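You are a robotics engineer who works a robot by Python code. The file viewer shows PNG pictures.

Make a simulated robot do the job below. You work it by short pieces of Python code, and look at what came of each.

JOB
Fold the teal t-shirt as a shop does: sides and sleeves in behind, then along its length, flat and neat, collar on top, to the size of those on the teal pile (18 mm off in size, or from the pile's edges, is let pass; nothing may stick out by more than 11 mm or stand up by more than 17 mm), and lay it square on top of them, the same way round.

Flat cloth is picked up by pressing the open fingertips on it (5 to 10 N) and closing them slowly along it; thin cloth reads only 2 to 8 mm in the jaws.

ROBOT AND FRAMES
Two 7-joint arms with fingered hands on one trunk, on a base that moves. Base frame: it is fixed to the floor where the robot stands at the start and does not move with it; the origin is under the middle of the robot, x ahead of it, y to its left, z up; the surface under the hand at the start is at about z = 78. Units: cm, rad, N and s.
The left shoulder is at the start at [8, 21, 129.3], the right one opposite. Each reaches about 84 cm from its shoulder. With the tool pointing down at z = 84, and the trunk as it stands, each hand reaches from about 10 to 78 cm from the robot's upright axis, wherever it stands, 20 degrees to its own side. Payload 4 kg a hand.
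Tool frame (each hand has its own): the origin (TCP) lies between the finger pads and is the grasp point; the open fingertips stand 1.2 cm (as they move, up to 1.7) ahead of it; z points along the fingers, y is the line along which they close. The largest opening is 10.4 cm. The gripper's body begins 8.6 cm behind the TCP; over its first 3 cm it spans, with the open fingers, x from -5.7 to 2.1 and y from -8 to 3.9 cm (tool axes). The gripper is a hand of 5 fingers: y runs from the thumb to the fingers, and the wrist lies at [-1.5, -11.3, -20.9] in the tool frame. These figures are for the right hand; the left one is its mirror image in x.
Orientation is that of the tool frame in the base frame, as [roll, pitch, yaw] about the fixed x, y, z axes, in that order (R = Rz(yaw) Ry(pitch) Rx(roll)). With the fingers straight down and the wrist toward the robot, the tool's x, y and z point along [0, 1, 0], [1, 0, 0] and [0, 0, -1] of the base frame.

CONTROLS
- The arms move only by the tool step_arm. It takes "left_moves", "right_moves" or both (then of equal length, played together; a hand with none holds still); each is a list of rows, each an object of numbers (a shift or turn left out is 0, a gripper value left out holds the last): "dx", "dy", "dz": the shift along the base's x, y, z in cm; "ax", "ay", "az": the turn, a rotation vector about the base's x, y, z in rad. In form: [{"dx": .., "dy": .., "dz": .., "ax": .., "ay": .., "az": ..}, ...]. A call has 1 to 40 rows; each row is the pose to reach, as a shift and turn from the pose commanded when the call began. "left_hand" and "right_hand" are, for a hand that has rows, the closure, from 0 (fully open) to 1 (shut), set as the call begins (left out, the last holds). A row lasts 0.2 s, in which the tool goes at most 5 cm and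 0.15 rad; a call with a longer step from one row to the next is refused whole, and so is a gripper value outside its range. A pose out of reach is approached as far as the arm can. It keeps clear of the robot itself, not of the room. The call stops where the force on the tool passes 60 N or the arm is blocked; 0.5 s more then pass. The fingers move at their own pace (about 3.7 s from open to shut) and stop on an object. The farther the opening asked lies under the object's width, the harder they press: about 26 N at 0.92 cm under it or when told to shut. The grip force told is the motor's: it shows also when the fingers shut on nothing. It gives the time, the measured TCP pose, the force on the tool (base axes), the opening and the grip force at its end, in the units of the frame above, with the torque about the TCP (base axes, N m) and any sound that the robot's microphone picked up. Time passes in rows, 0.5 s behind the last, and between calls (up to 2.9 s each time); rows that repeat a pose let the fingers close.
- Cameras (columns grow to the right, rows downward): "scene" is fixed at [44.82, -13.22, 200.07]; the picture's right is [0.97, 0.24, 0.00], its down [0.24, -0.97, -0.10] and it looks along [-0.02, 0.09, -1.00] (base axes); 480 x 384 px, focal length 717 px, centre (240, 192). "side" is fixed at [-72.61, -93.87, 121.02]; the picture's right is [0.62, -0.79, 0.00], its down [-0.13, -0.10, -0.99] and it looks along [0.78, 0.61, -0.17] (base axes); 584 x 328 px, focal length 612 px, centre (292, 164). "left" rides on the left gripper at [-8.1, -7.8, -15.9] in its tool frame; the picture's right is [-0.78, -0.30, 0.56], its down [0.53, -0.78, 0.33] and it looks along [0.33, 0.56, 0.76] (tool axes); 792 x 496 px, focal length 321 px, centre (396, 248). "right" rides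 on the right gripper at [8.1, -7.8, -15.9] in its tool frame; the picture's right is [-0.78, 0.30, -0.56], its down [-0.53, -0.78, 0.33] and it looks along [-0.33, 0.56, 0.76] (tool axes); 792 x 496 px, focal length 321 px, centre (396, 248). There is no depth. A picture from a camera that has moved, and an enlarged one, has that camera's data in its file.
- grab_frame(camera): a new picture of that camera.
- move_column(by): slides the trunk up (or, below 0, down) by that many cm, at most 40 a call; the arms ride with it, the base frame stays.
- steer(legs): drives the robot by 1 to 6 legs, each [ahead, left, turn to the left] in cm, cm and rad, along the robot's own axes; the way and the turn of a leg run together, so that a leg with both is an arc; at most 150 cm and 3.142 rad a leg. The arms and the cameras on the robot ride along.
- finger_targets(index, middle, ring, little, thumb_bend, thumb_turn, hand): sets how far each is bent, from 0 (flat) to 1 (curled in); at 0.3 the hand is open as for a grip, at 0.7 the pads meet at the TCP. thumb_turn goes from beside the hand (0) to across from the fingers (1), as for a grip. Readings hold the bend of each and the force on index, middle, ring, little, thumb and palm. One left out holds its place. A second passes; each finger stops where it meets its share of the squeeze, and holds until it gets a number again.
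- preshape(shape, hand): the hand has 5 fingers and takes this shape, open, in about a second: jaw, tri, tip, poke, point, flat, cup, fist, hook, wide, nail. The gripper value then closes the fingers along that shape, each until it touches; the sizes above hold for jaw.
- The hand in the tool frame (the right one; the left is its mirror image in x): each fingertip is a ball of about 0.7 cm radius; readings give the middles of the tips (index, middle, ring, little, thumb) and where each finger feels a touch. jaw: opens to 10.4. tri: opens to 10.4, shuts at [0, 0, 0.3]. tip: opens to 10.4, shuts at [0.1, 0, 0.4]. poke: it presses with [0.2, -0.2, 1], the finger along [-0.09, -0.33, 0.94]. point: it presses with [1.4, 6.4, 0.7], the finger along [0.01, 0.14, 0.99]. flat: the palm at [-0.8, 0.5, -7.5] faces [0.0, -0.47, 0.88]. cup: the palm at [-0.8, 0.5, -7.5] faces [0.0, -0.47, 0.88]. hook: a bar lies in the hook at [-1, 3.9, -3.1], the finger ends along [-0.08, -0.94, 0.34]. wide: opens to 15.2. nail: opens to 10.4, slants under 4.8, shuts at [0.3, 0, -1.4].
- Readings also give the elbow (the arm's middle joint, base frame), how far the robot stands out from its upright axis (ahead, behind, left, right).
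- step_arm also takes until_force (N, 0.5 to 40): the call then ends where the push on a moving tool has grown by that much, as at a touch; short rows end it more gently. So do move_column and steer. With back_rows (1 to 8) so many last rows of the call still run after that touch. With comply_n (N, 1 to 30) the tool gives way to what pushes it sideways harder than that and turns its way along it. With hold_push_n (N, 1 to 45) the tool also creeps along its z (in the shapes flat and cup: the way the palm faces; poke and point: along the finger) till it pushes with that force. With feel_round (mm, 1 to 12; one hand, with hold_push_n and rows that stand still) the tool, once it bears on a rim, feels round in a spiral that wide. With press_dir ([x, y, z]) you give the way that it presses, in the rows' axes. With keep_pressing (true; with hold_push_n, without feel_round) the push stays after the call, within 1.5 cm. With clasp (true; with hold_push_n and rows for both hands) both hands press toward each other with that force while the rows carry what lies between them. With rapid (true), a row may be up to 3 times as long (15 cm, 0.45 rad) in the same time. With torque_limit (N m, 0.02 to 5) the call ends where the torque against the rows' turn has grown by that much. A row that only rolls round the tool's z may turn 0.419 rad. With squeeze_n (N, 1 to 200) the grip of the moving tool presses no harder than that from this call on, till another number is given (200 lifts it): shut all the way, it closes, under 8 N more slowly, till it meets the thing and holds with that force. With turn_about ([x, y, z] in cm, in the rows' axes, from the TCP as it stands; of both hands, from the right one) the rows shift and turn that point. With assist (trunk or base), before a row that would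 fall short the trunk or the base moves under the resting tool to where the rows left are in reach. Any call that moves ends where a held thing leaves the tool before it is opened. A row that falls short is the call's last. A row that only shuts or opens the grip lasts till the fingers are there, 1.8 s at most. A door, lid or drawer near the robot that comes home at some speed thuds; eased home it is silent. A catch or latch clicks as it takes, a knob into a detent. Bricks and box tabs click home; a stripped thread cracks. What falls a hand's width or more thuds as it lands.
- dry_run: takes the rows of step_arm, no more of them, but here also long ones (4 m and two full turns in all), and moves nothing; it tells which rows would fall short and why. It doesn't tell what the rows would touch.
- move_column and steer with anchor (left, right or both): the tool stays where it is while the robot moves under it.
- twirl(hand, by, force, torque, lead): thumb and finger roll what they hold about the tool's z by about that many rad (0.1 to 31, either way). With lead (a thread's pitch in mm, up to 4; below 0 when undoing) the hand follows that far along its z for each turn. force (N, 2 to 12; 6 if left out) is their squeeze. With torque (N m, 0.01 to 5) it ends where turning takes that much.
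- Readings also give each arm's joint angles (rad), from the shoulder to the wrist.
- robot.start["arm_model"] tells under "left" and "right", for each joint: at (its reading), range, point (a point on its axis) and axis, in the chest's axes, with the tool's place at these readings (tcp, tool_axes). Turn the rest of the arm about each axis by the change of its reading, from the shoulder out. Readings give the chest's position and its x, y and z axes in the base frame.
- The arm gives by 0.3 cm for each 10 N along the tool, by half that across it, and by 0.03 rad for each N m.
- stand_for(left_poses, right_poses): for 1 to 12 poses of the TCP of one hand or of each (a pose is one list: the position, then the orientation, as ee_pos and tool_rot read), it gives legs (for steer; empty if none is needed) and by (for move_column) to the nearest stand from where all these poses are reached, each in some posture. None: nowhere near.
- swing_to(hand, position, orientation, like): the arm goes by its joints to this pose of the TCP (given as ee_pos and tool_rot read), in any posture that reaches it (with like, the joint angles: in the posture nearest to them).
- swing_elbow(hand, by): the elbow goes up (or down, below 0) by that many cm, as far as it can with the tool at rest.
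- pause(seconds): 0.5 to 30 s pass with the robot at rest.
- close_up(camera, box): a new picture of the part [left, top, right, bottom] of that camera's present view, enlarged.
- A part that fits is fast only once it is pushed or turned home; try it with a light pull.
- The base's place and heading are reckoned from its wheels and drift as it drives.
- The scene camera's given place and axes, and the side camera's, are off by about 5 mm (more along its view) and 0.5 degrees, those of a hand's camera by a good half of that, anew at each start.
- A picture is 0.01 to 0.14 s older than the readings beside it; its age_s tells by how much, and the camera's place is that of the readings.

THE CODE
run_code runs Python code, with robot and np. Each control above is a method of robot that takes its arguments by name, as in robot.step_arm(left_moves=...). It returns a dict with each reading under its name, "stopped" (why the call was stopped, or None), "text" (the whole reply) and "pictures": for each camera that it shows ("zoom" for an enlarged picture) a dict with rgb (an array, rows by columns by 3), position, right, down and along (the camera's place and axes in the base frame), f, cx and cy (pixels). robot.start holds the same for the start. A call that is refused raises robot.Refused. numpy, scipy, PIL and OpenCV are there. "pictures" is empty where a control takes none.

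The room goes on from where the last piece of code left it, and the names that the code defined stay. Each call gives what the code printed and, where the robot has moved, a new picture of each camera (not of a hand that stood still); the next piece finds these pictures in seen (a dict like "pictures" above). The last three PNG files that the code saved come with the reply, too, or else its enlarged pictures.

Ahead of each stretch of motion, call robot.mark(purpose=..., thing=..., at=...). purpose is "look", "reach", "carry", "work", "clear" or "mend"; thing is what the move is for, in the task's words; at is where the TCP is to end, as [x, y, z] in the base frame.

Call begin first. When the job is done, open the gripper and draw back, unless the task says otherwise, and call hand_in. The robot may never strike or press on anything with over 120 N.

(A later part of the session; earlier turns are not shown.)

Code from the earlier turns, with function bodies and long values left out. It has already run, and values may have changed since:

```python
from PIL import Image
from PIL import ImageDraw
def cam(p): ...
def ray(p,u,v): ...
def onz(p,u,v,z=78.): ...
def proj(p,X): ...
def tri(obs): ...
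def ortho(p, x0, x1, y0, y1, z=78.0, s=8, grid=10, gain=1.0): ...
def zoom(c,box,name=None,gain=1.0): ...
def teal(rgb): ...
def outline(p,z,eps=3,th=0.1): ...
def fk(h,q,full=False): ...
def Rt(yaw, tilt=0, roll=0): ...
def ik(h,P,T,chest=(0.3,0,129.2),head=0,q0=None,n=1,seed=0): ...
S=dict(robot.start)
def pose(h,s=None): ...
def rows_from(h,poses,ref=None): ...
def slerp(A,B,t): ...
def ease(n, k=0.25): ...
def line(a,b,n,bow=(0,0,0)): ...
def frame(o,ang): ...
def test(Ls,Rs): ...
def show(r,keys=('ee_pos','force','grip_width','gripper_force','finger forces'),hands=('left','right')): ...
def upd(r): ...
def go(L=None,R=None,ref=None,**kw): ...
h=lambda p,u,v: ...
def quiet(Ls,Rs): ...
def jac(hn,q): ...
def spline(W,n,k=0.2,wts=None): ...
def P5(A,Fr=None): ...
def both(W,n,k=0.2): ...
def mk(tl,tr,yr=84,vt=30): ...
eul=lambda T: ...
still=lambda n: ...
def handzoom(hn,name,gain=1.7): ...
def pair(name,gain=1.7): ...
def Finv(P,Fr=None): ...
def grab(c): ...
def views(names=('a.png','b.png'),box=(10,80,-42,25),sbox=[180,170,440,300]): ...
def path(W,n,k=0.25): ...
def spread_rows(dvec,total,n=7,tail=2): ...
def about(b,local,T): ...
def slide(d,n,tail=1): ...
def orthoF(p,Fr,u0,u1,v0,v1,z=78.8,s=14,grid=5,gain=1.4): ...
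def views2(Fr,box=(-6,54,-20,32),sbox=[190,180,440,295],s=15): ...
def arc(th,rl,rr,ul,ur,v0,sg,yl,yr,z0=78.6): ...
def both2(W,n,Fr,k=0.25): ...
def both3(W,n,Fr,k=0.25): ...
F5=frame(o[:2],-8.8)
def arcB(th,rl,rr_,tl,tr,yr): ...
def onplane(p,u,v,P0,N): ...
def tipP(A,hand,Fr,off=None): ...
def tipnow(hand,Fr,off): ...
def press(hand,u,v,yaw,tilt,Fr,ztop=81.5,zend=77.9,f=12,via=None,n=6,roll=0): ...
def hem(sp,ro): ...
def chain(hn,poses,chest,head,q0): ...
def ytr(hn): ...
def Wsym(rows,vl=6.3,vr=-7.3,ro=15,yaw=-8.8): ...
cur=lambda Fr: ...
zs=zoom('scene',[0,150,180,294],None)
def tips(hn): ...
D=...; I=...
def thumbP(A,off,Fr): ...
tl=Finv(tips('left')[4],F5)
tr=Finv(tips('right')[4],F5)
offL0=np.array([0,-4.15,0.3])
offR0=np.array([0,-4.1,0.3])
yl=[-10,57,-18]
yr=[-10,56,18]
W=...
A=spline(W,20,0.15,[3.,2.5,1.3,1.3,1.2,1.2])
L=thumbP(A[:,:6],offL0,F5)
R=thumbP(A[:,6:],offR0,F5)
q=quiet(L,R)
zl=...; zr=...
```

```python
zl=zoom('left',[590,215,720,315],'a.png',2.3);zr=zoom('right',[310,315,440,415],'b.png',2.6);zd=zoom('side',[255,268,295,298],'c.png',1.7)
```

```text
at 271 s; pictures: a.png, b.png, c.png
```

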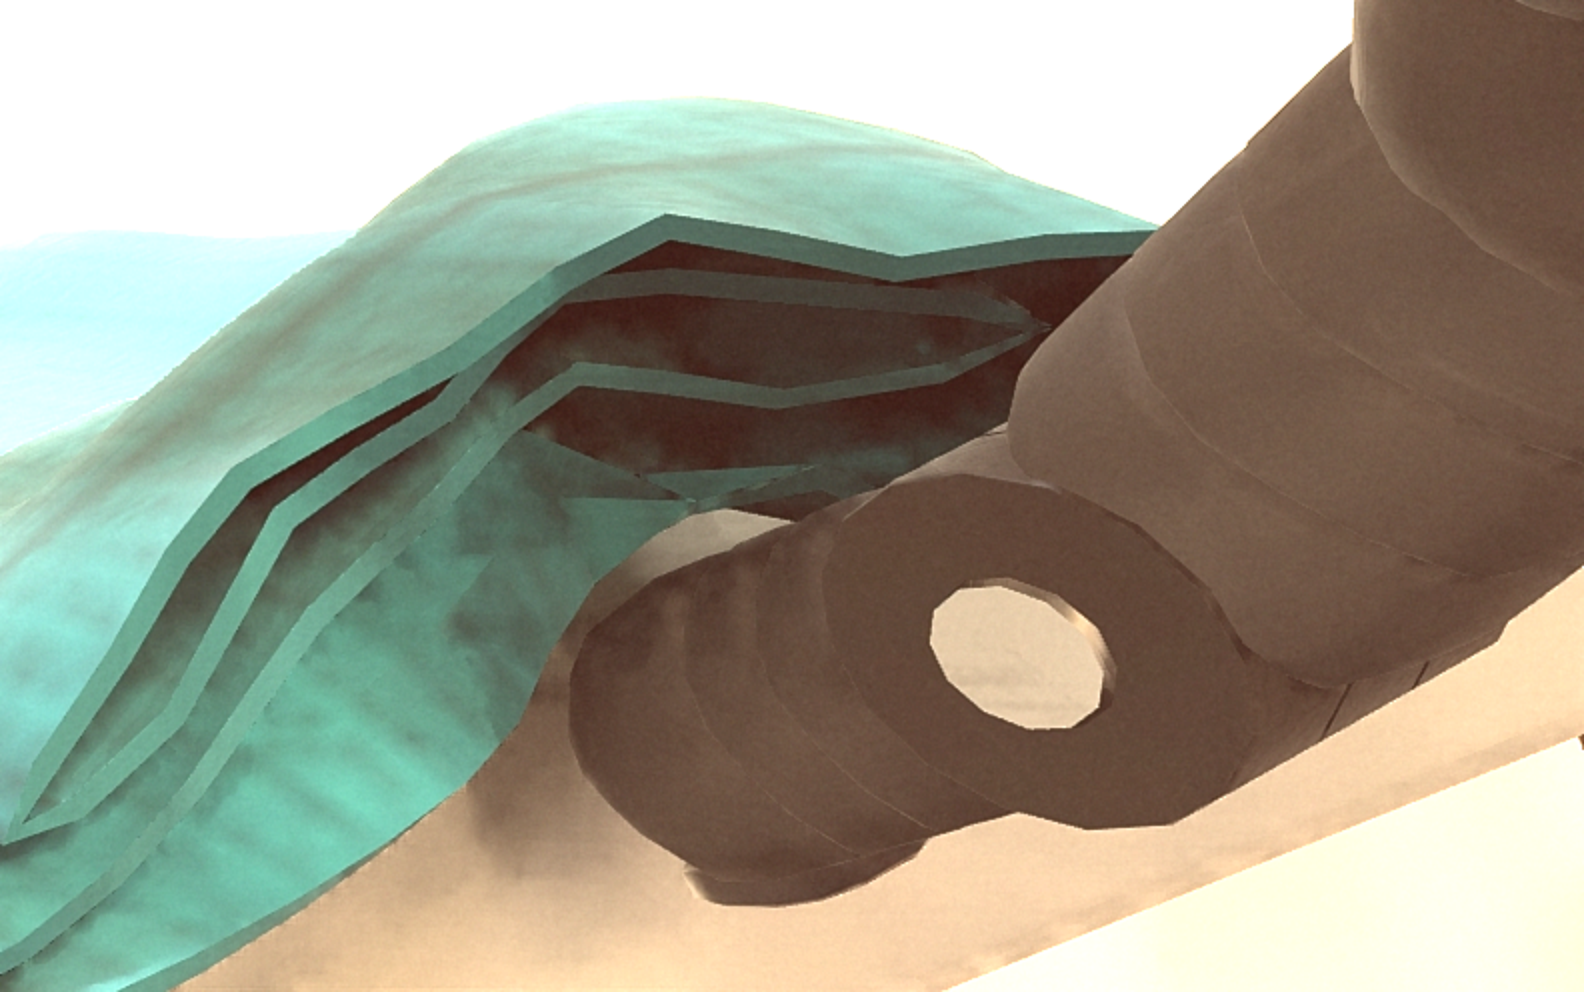

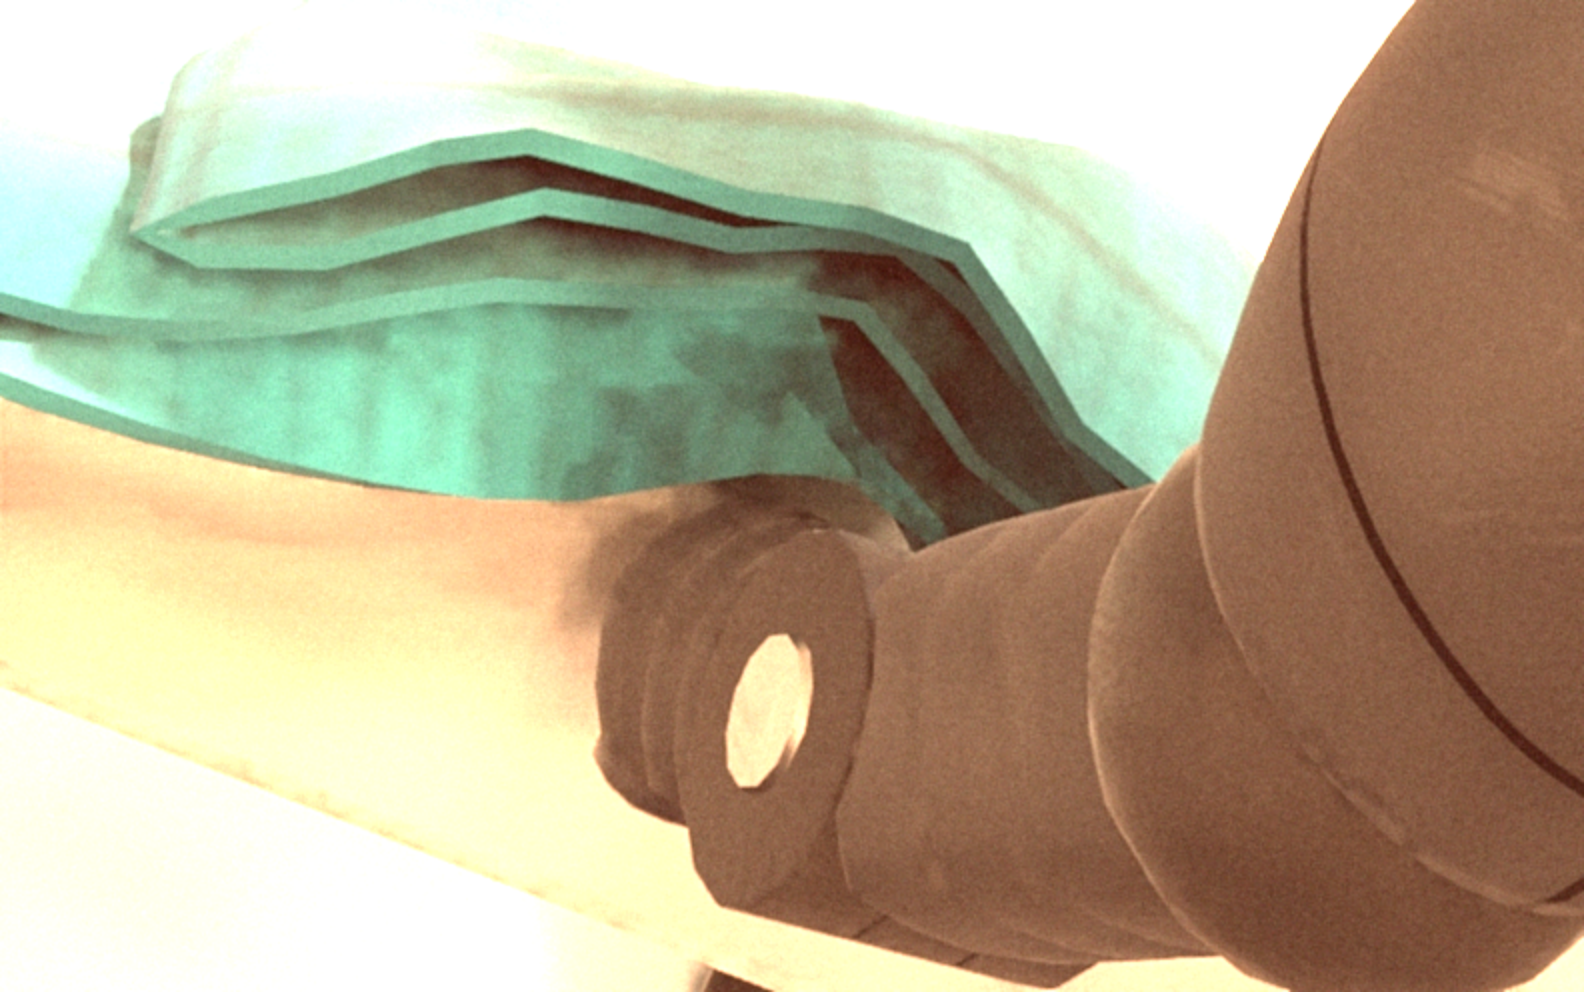

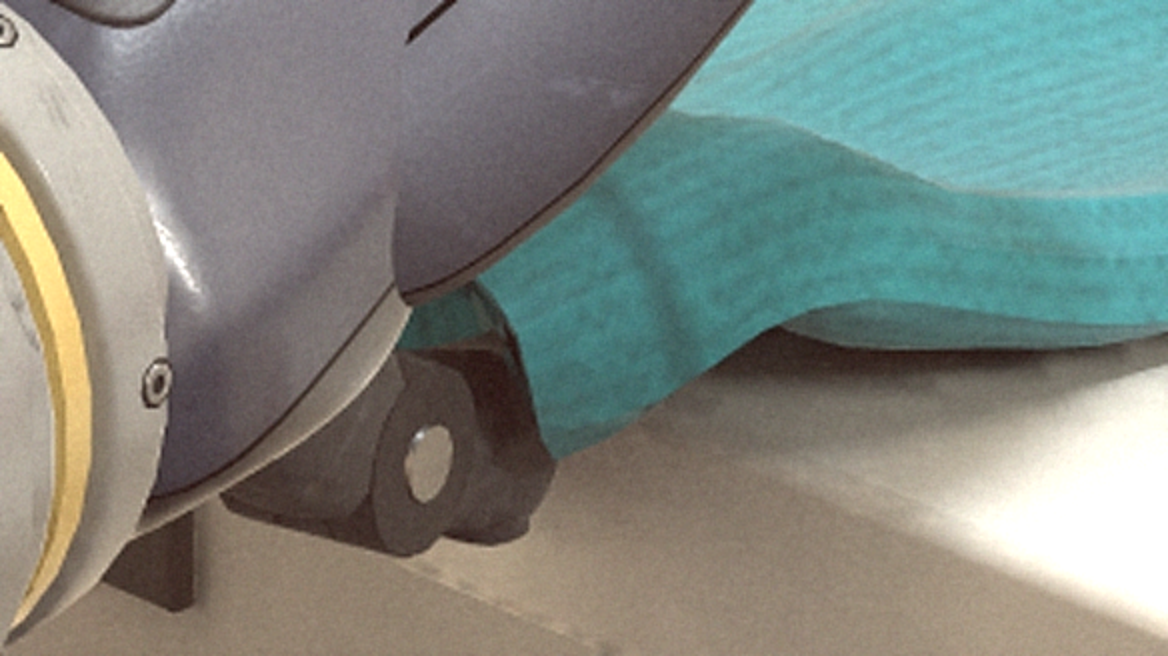

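```python
tr=Finv(tips('right')[4],F5)
W=np.array([[*tr,*yr],[-5.5,-7.0,77.65,*yr],[-5.95,-7.0,77.8,*yr]])
R=thumbP(spline(W,5,0.25),offR0,F5);q=quiet(None,R);print(q)
robot.mark(purpose='mend',thing='teal t-shirt, curled hem ply',at=[float(x) for x in R[-1][0]])
if 'short' not in q:
    r=go(None,R);print(Finv(tips('right')[4],F5))
    zl=zoom('left',[590,215,740,330],'a.png',2.3);zr=zoom('right',[290,300,440,415],'b.png',2.4);zd=zoom('side',[250,268,295,302],'c.png',1.7)
```

```text
every row is in reach
t 272.0 stopped None chest [-35.74, 3.08, 124.23]
  left {'ee_pos': [17.53, -10.46, 81.64], 'force': [2.0, -3.6, -1.9], 'grip_width': 6.44, 'gripper_force': 0.1, 'finger forces': [0.0, 0.0, 0.0, 0.0, 0.0, 0.0]}
  right {'ee_pos': [14.23, -22.18, 81.42], 'force': [-0.2, -0.8, 1.3], 'grip_width': 6.46, 'gripper_force': 0.0, 'finger forces': [0.0, 0.0, 0.1, 0.0, 0.0, 0.0]}
[-5.97 -7.01 77.86]
at 272 s; pictures: scene, right, side, a.png, b.png, c.png
```

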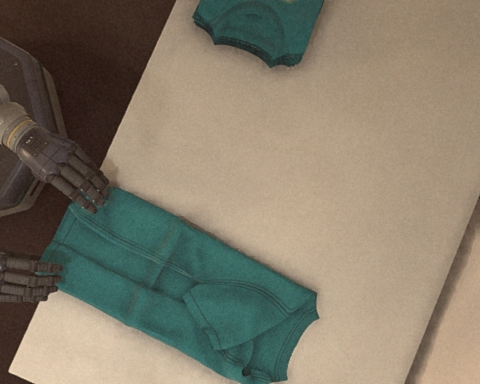

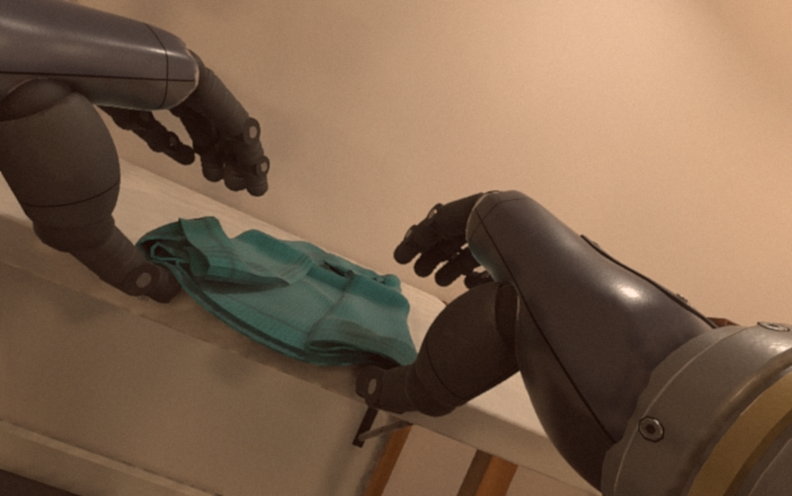

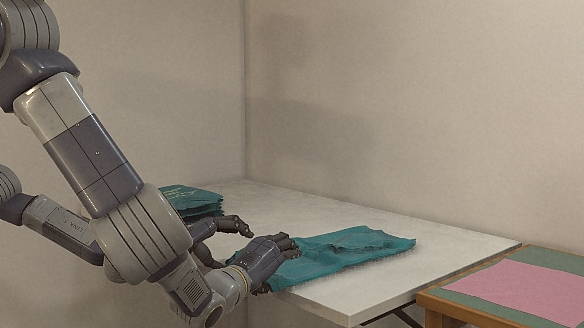

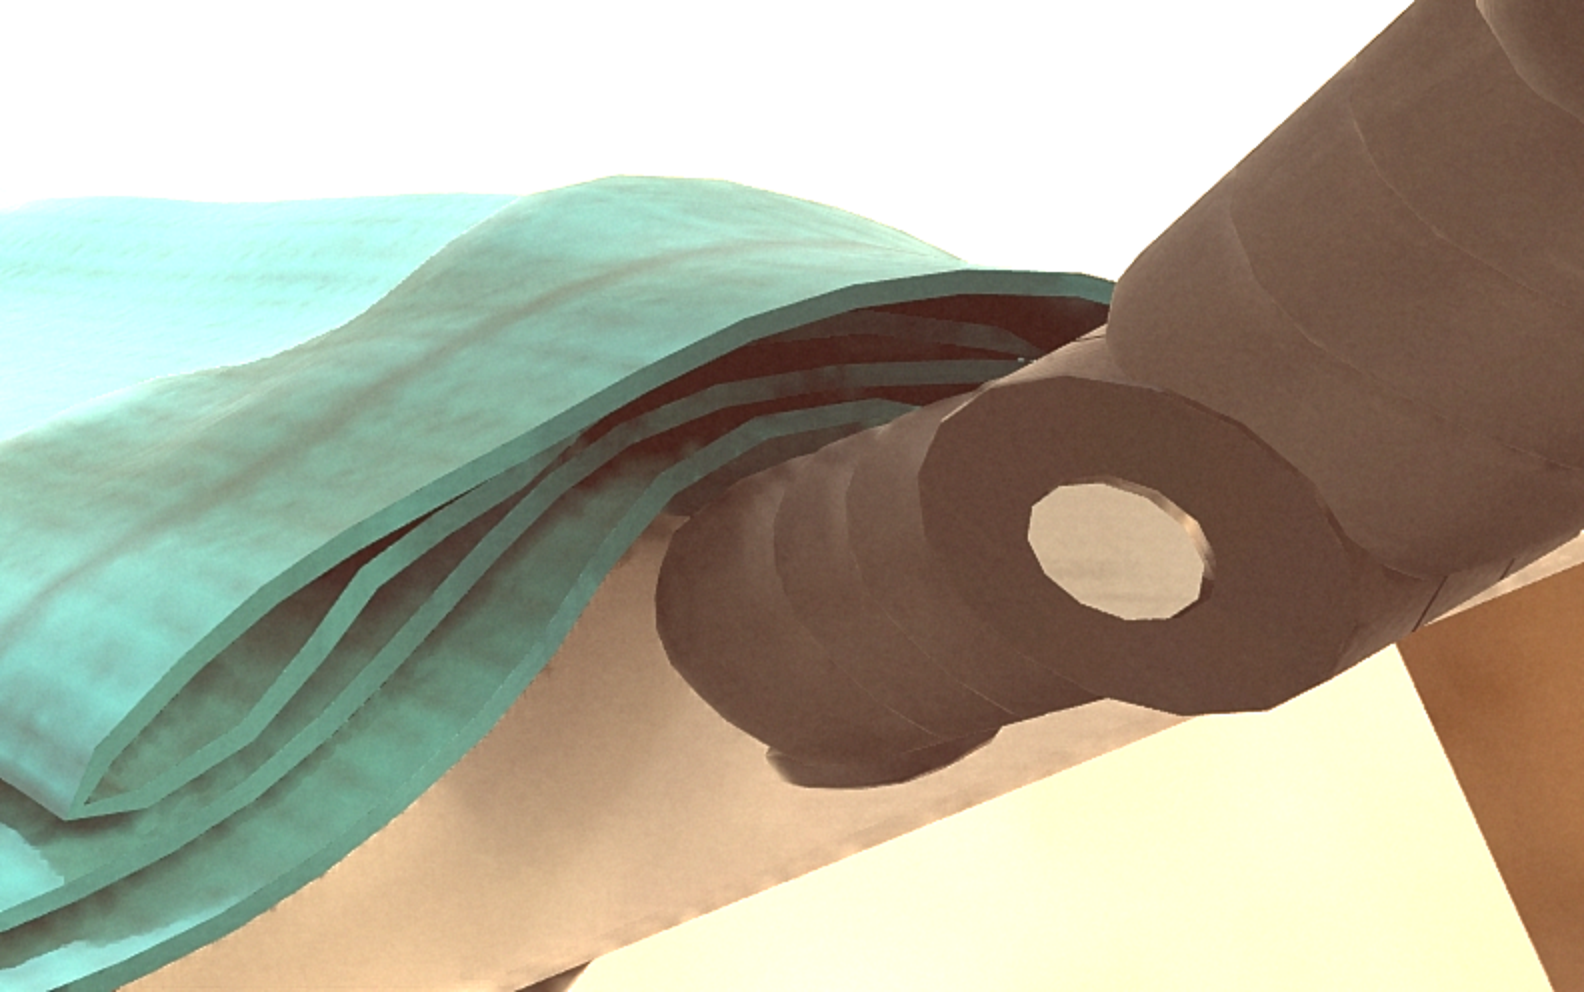

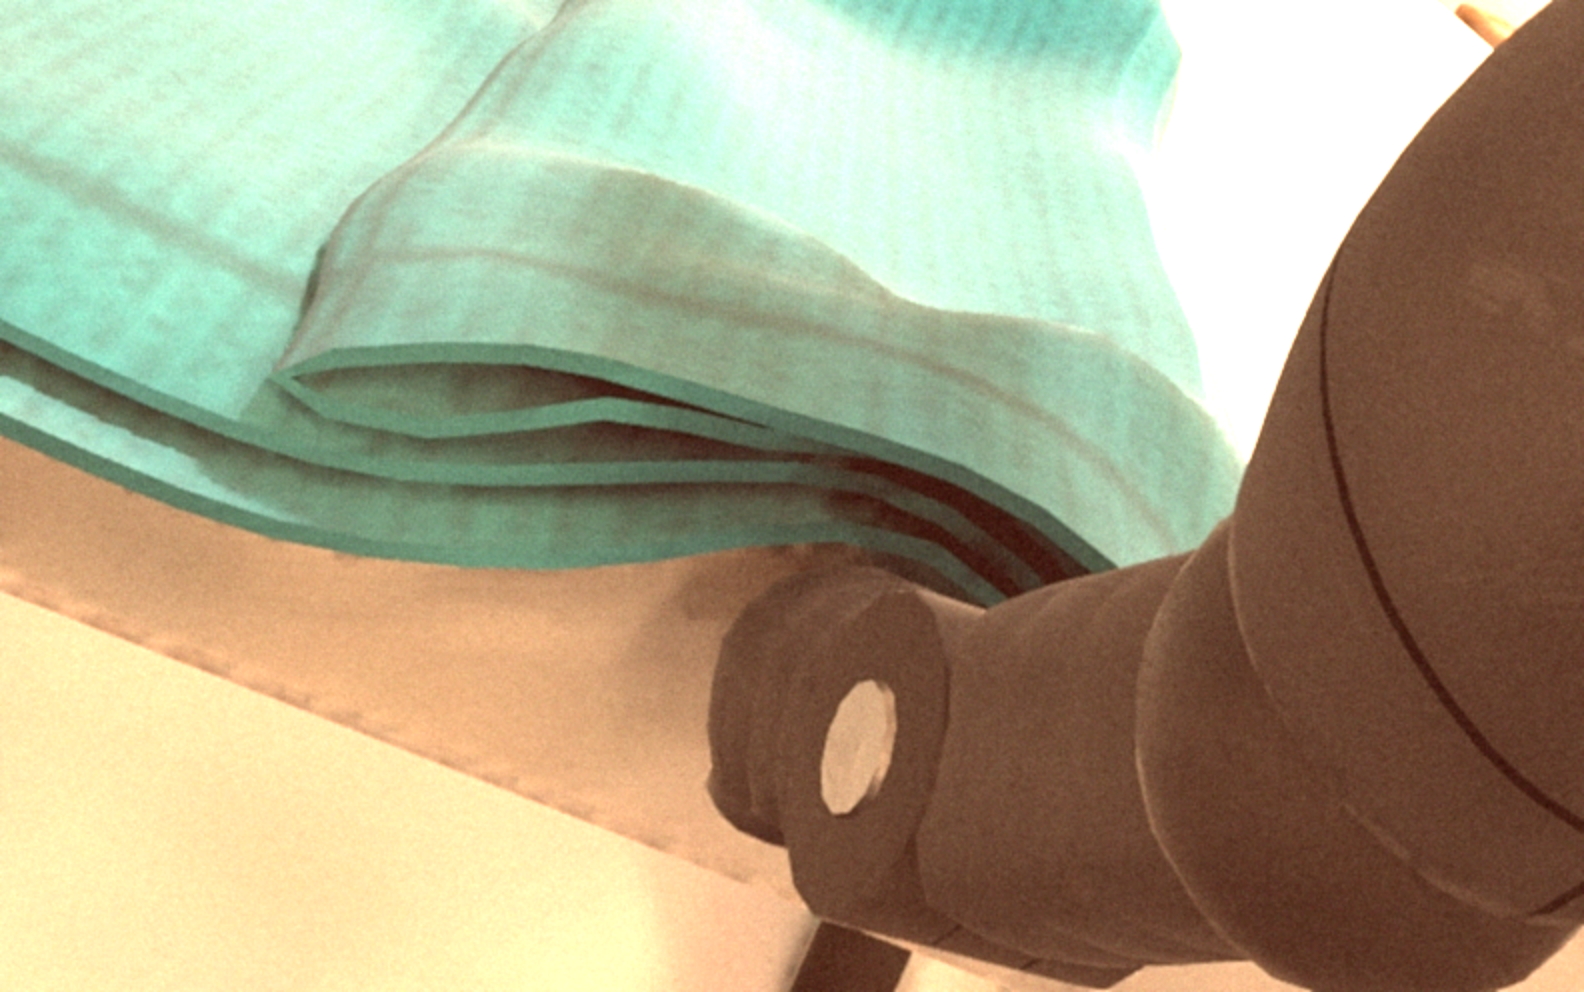

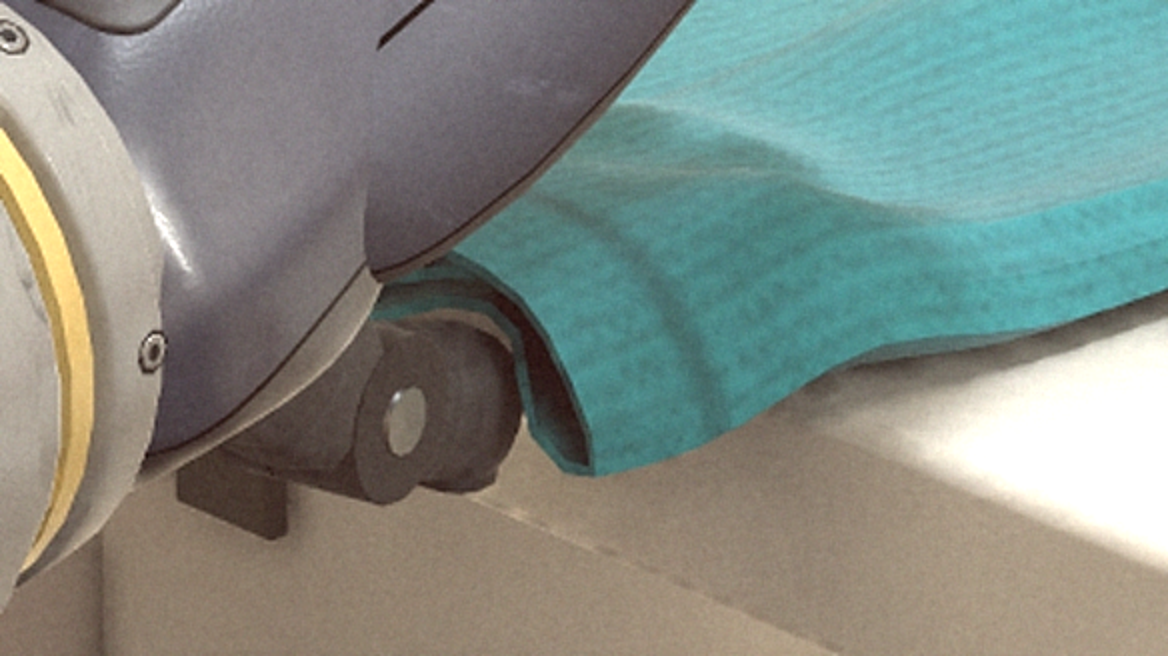

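```python
d=F5(1,0,0)-F5(0,0,0)
rowsR=[dict(dx=float(d[0]*t*0.55),dy=float(d[1]*t*0.55)) for t in (0,0,0.1,0.3,0.55,0.8,1,1)]
robot.mark(purpose='reach',thing='teal t-shirt, overhanging hem',at=[float(x) for x in pose('right')[0]+0.55*d])
r=upd(robot.step_arm(left_moves=still(8),right_moves=rowsR,left_hand=0.76,right_hand=0.76));show(r)
print(Finv(tips('left')[4],F5),Finv(tips('right')[4],F5))
zl=zoom('left',[340,150,720,440],'a.png',1.7);zr=zoom('right',[72,150,452,440],'b.png',1.9);zd=zoom('side',[240,250,300,295],'c.png',1.7)
```

```text
t 275.2 stopped None chest [-35.73, 3.08, 124.23]
  left {'ee_pos': [17.51, -10.47, 81.65], 'force': [1.8, -4.3, -1.4], 'grip_width': 1.66, 'gripper_force': 0.8, 'finger forces': [0.0, 0.1, 0.0, 0.1, 0.0, 0.0]}
  right {'ee_pos': [14.78, -22.18, 81.42], 'force': [0.0, -1.9, 1.3], 'grip_width': 2.3, 'gripper_force': 0.1, 'finger forces': [0.1, 0.1, 0.0, 0.0, 0.1, 0.0]}
[-3.19  4.94 80.04] [-4.34 -6.99 79.57]
at 275 s; pictures: scene, right, left, side, a.png, b.png, c.png
```

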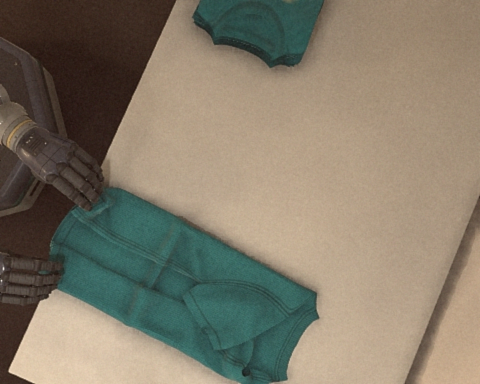

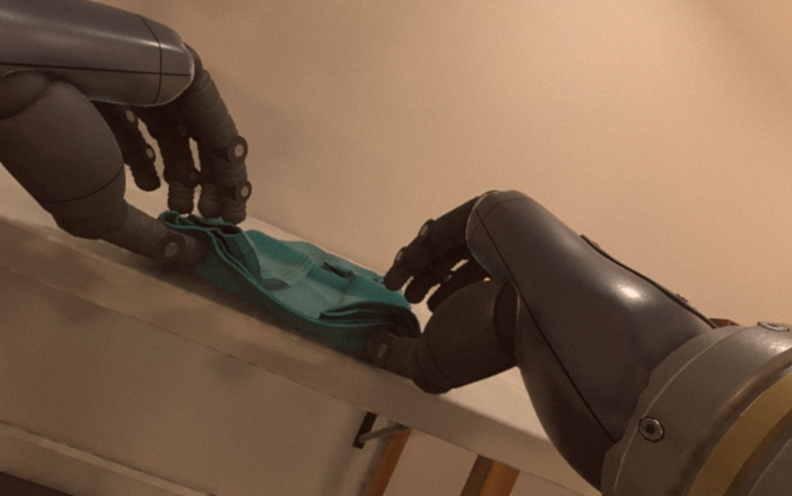

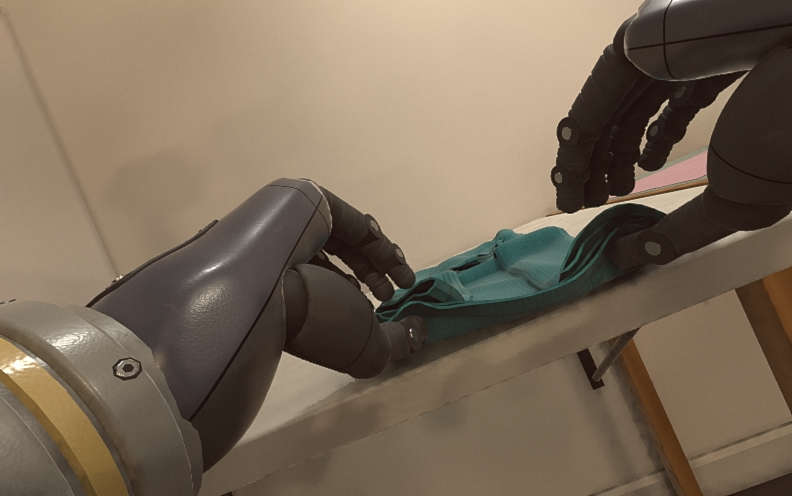

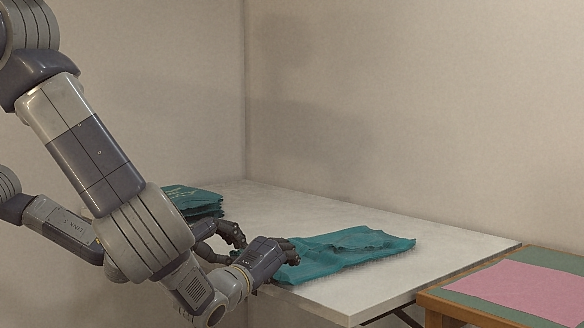

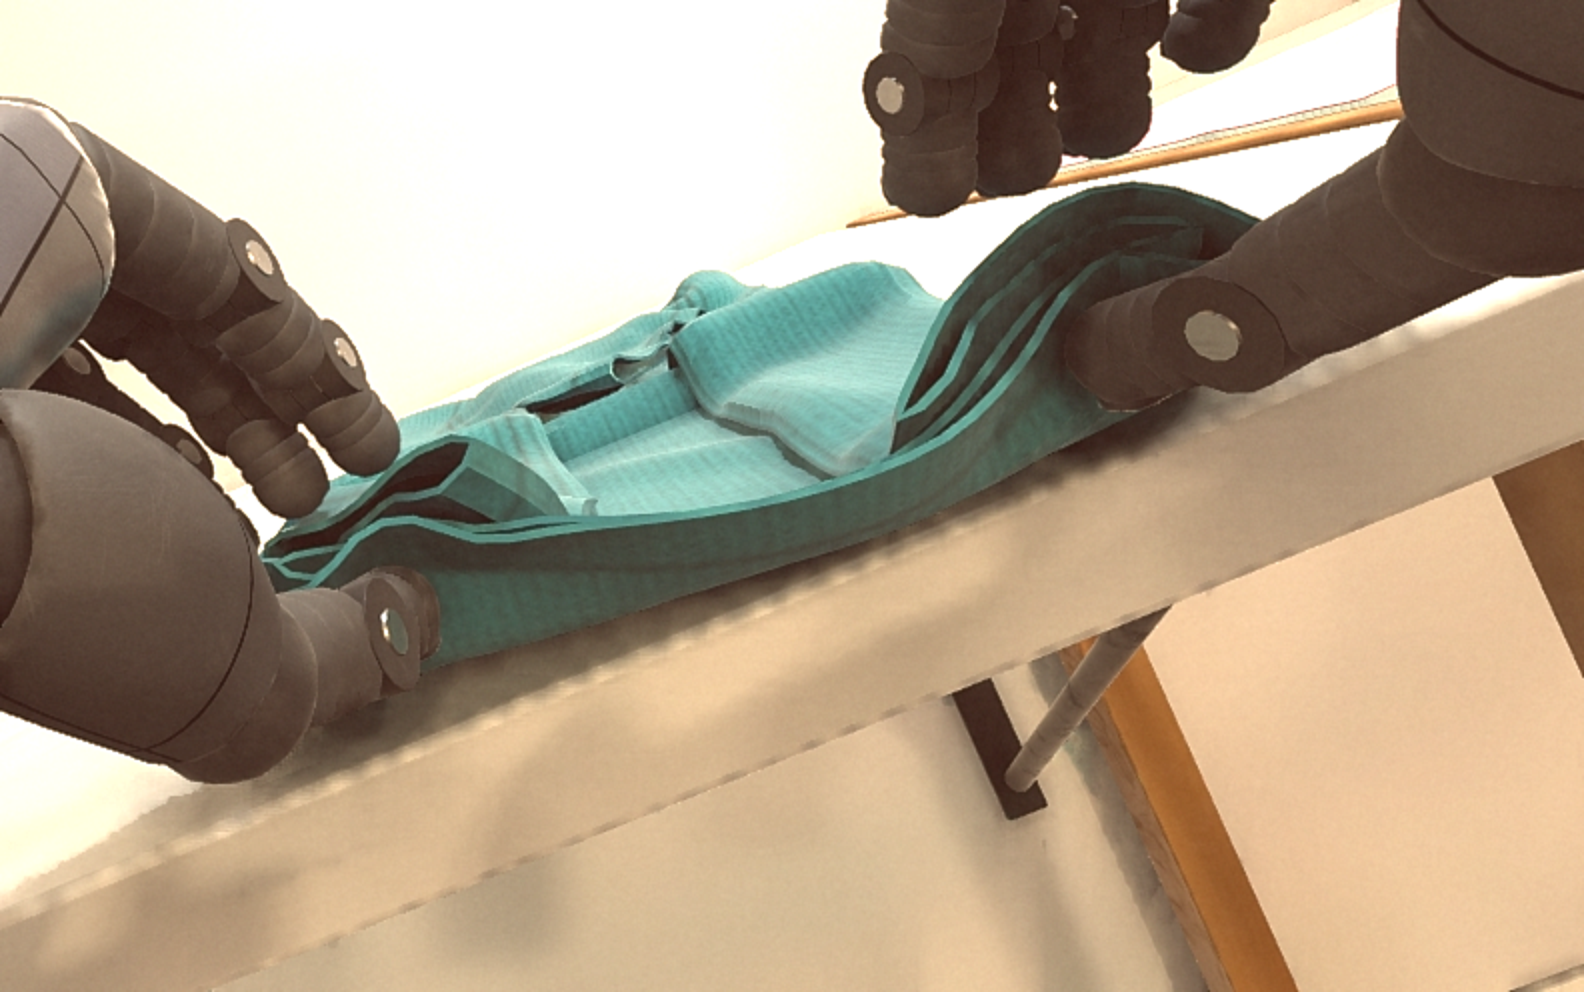

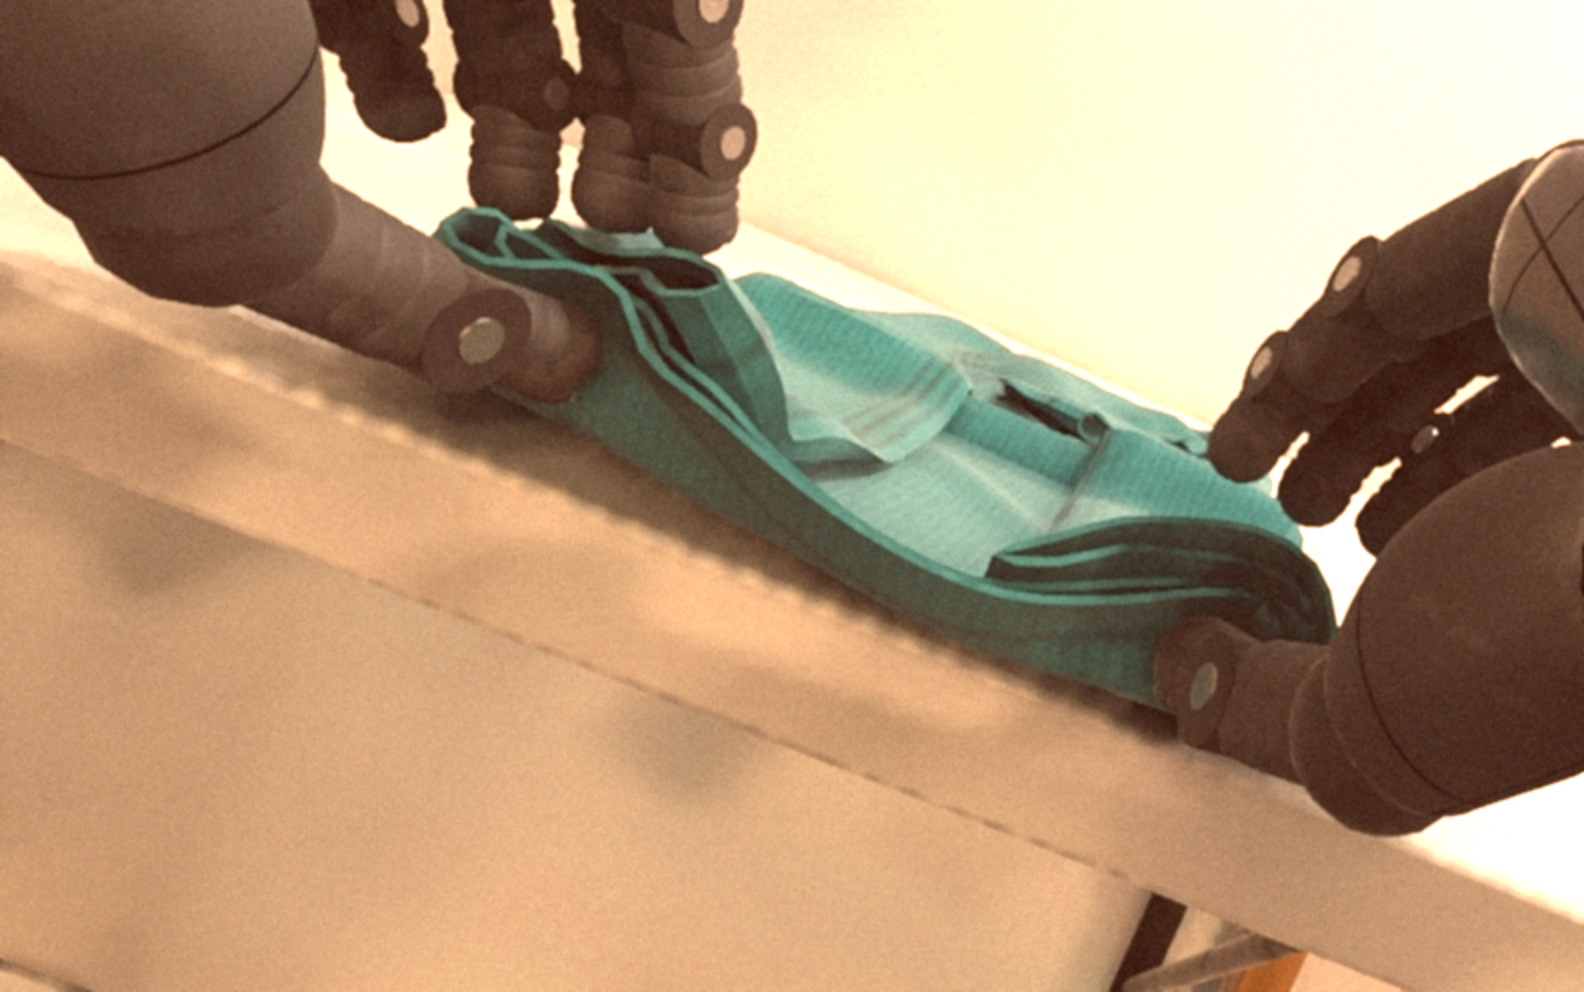

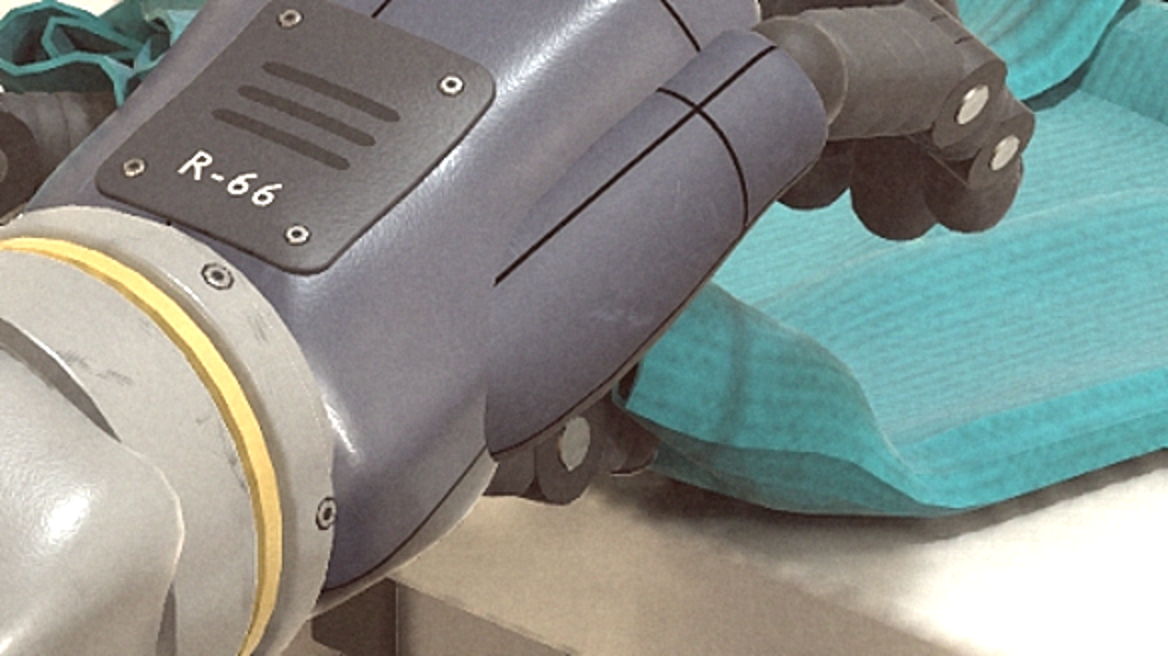

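```python
rowsR=[dict(dx=float(d[0]*t*0.55),dy=float(d[1]*t*0.55),dz=-0.15*t) for t in (0.5,1,1,1,1,1)]
rowsL=[dict(dx=float(d[0]*t*0.2),dy=float(d[1]*t*0.2),dz=-0.1*t) for t in (0.5,1,1,1,1,1)]
r=upd(robot.step_arm(left_moves=rowsL,right_moves=rowsR,left_hand=1,right_hand=1));show(r)
print(np.round(cur(F5),1))
zl=zoom('left',[340,150,720,440],'a.png',1.7);zr=zoom('right',[72,150,452,440],'b.png',1.9)
```

```text
t 276.9 stopped None chest [-35.73, 3.08, 124.23]
  left {'ee_pos': [17.68, -10.53, 81.58], 'force': [1.4, -3.9, -1.1], 'grip_width': 0.3, 'gripper_force': 26.4, 'finger forces': [0.0, 0.0, 0.0, 0.0, 0.0, 0.1]}
  right {'ee_pos': [15.29, -22.29, 81.25], 'force': [-0.3, -1.9, 2.0], 'grip_width': 0.0, 'gripper_force': 26.0, 'finger forces': [0.0, 0.1, 0.0, 0.0, 0.1, 0.0]}
[ -2.3   4.9  81.6 -10.   56.9 -18.1  -2.9  -7.1  81.2 -10.   56.   17.8]
at 277 s; pictures: scene, right, left, side, a.png, b.png
```

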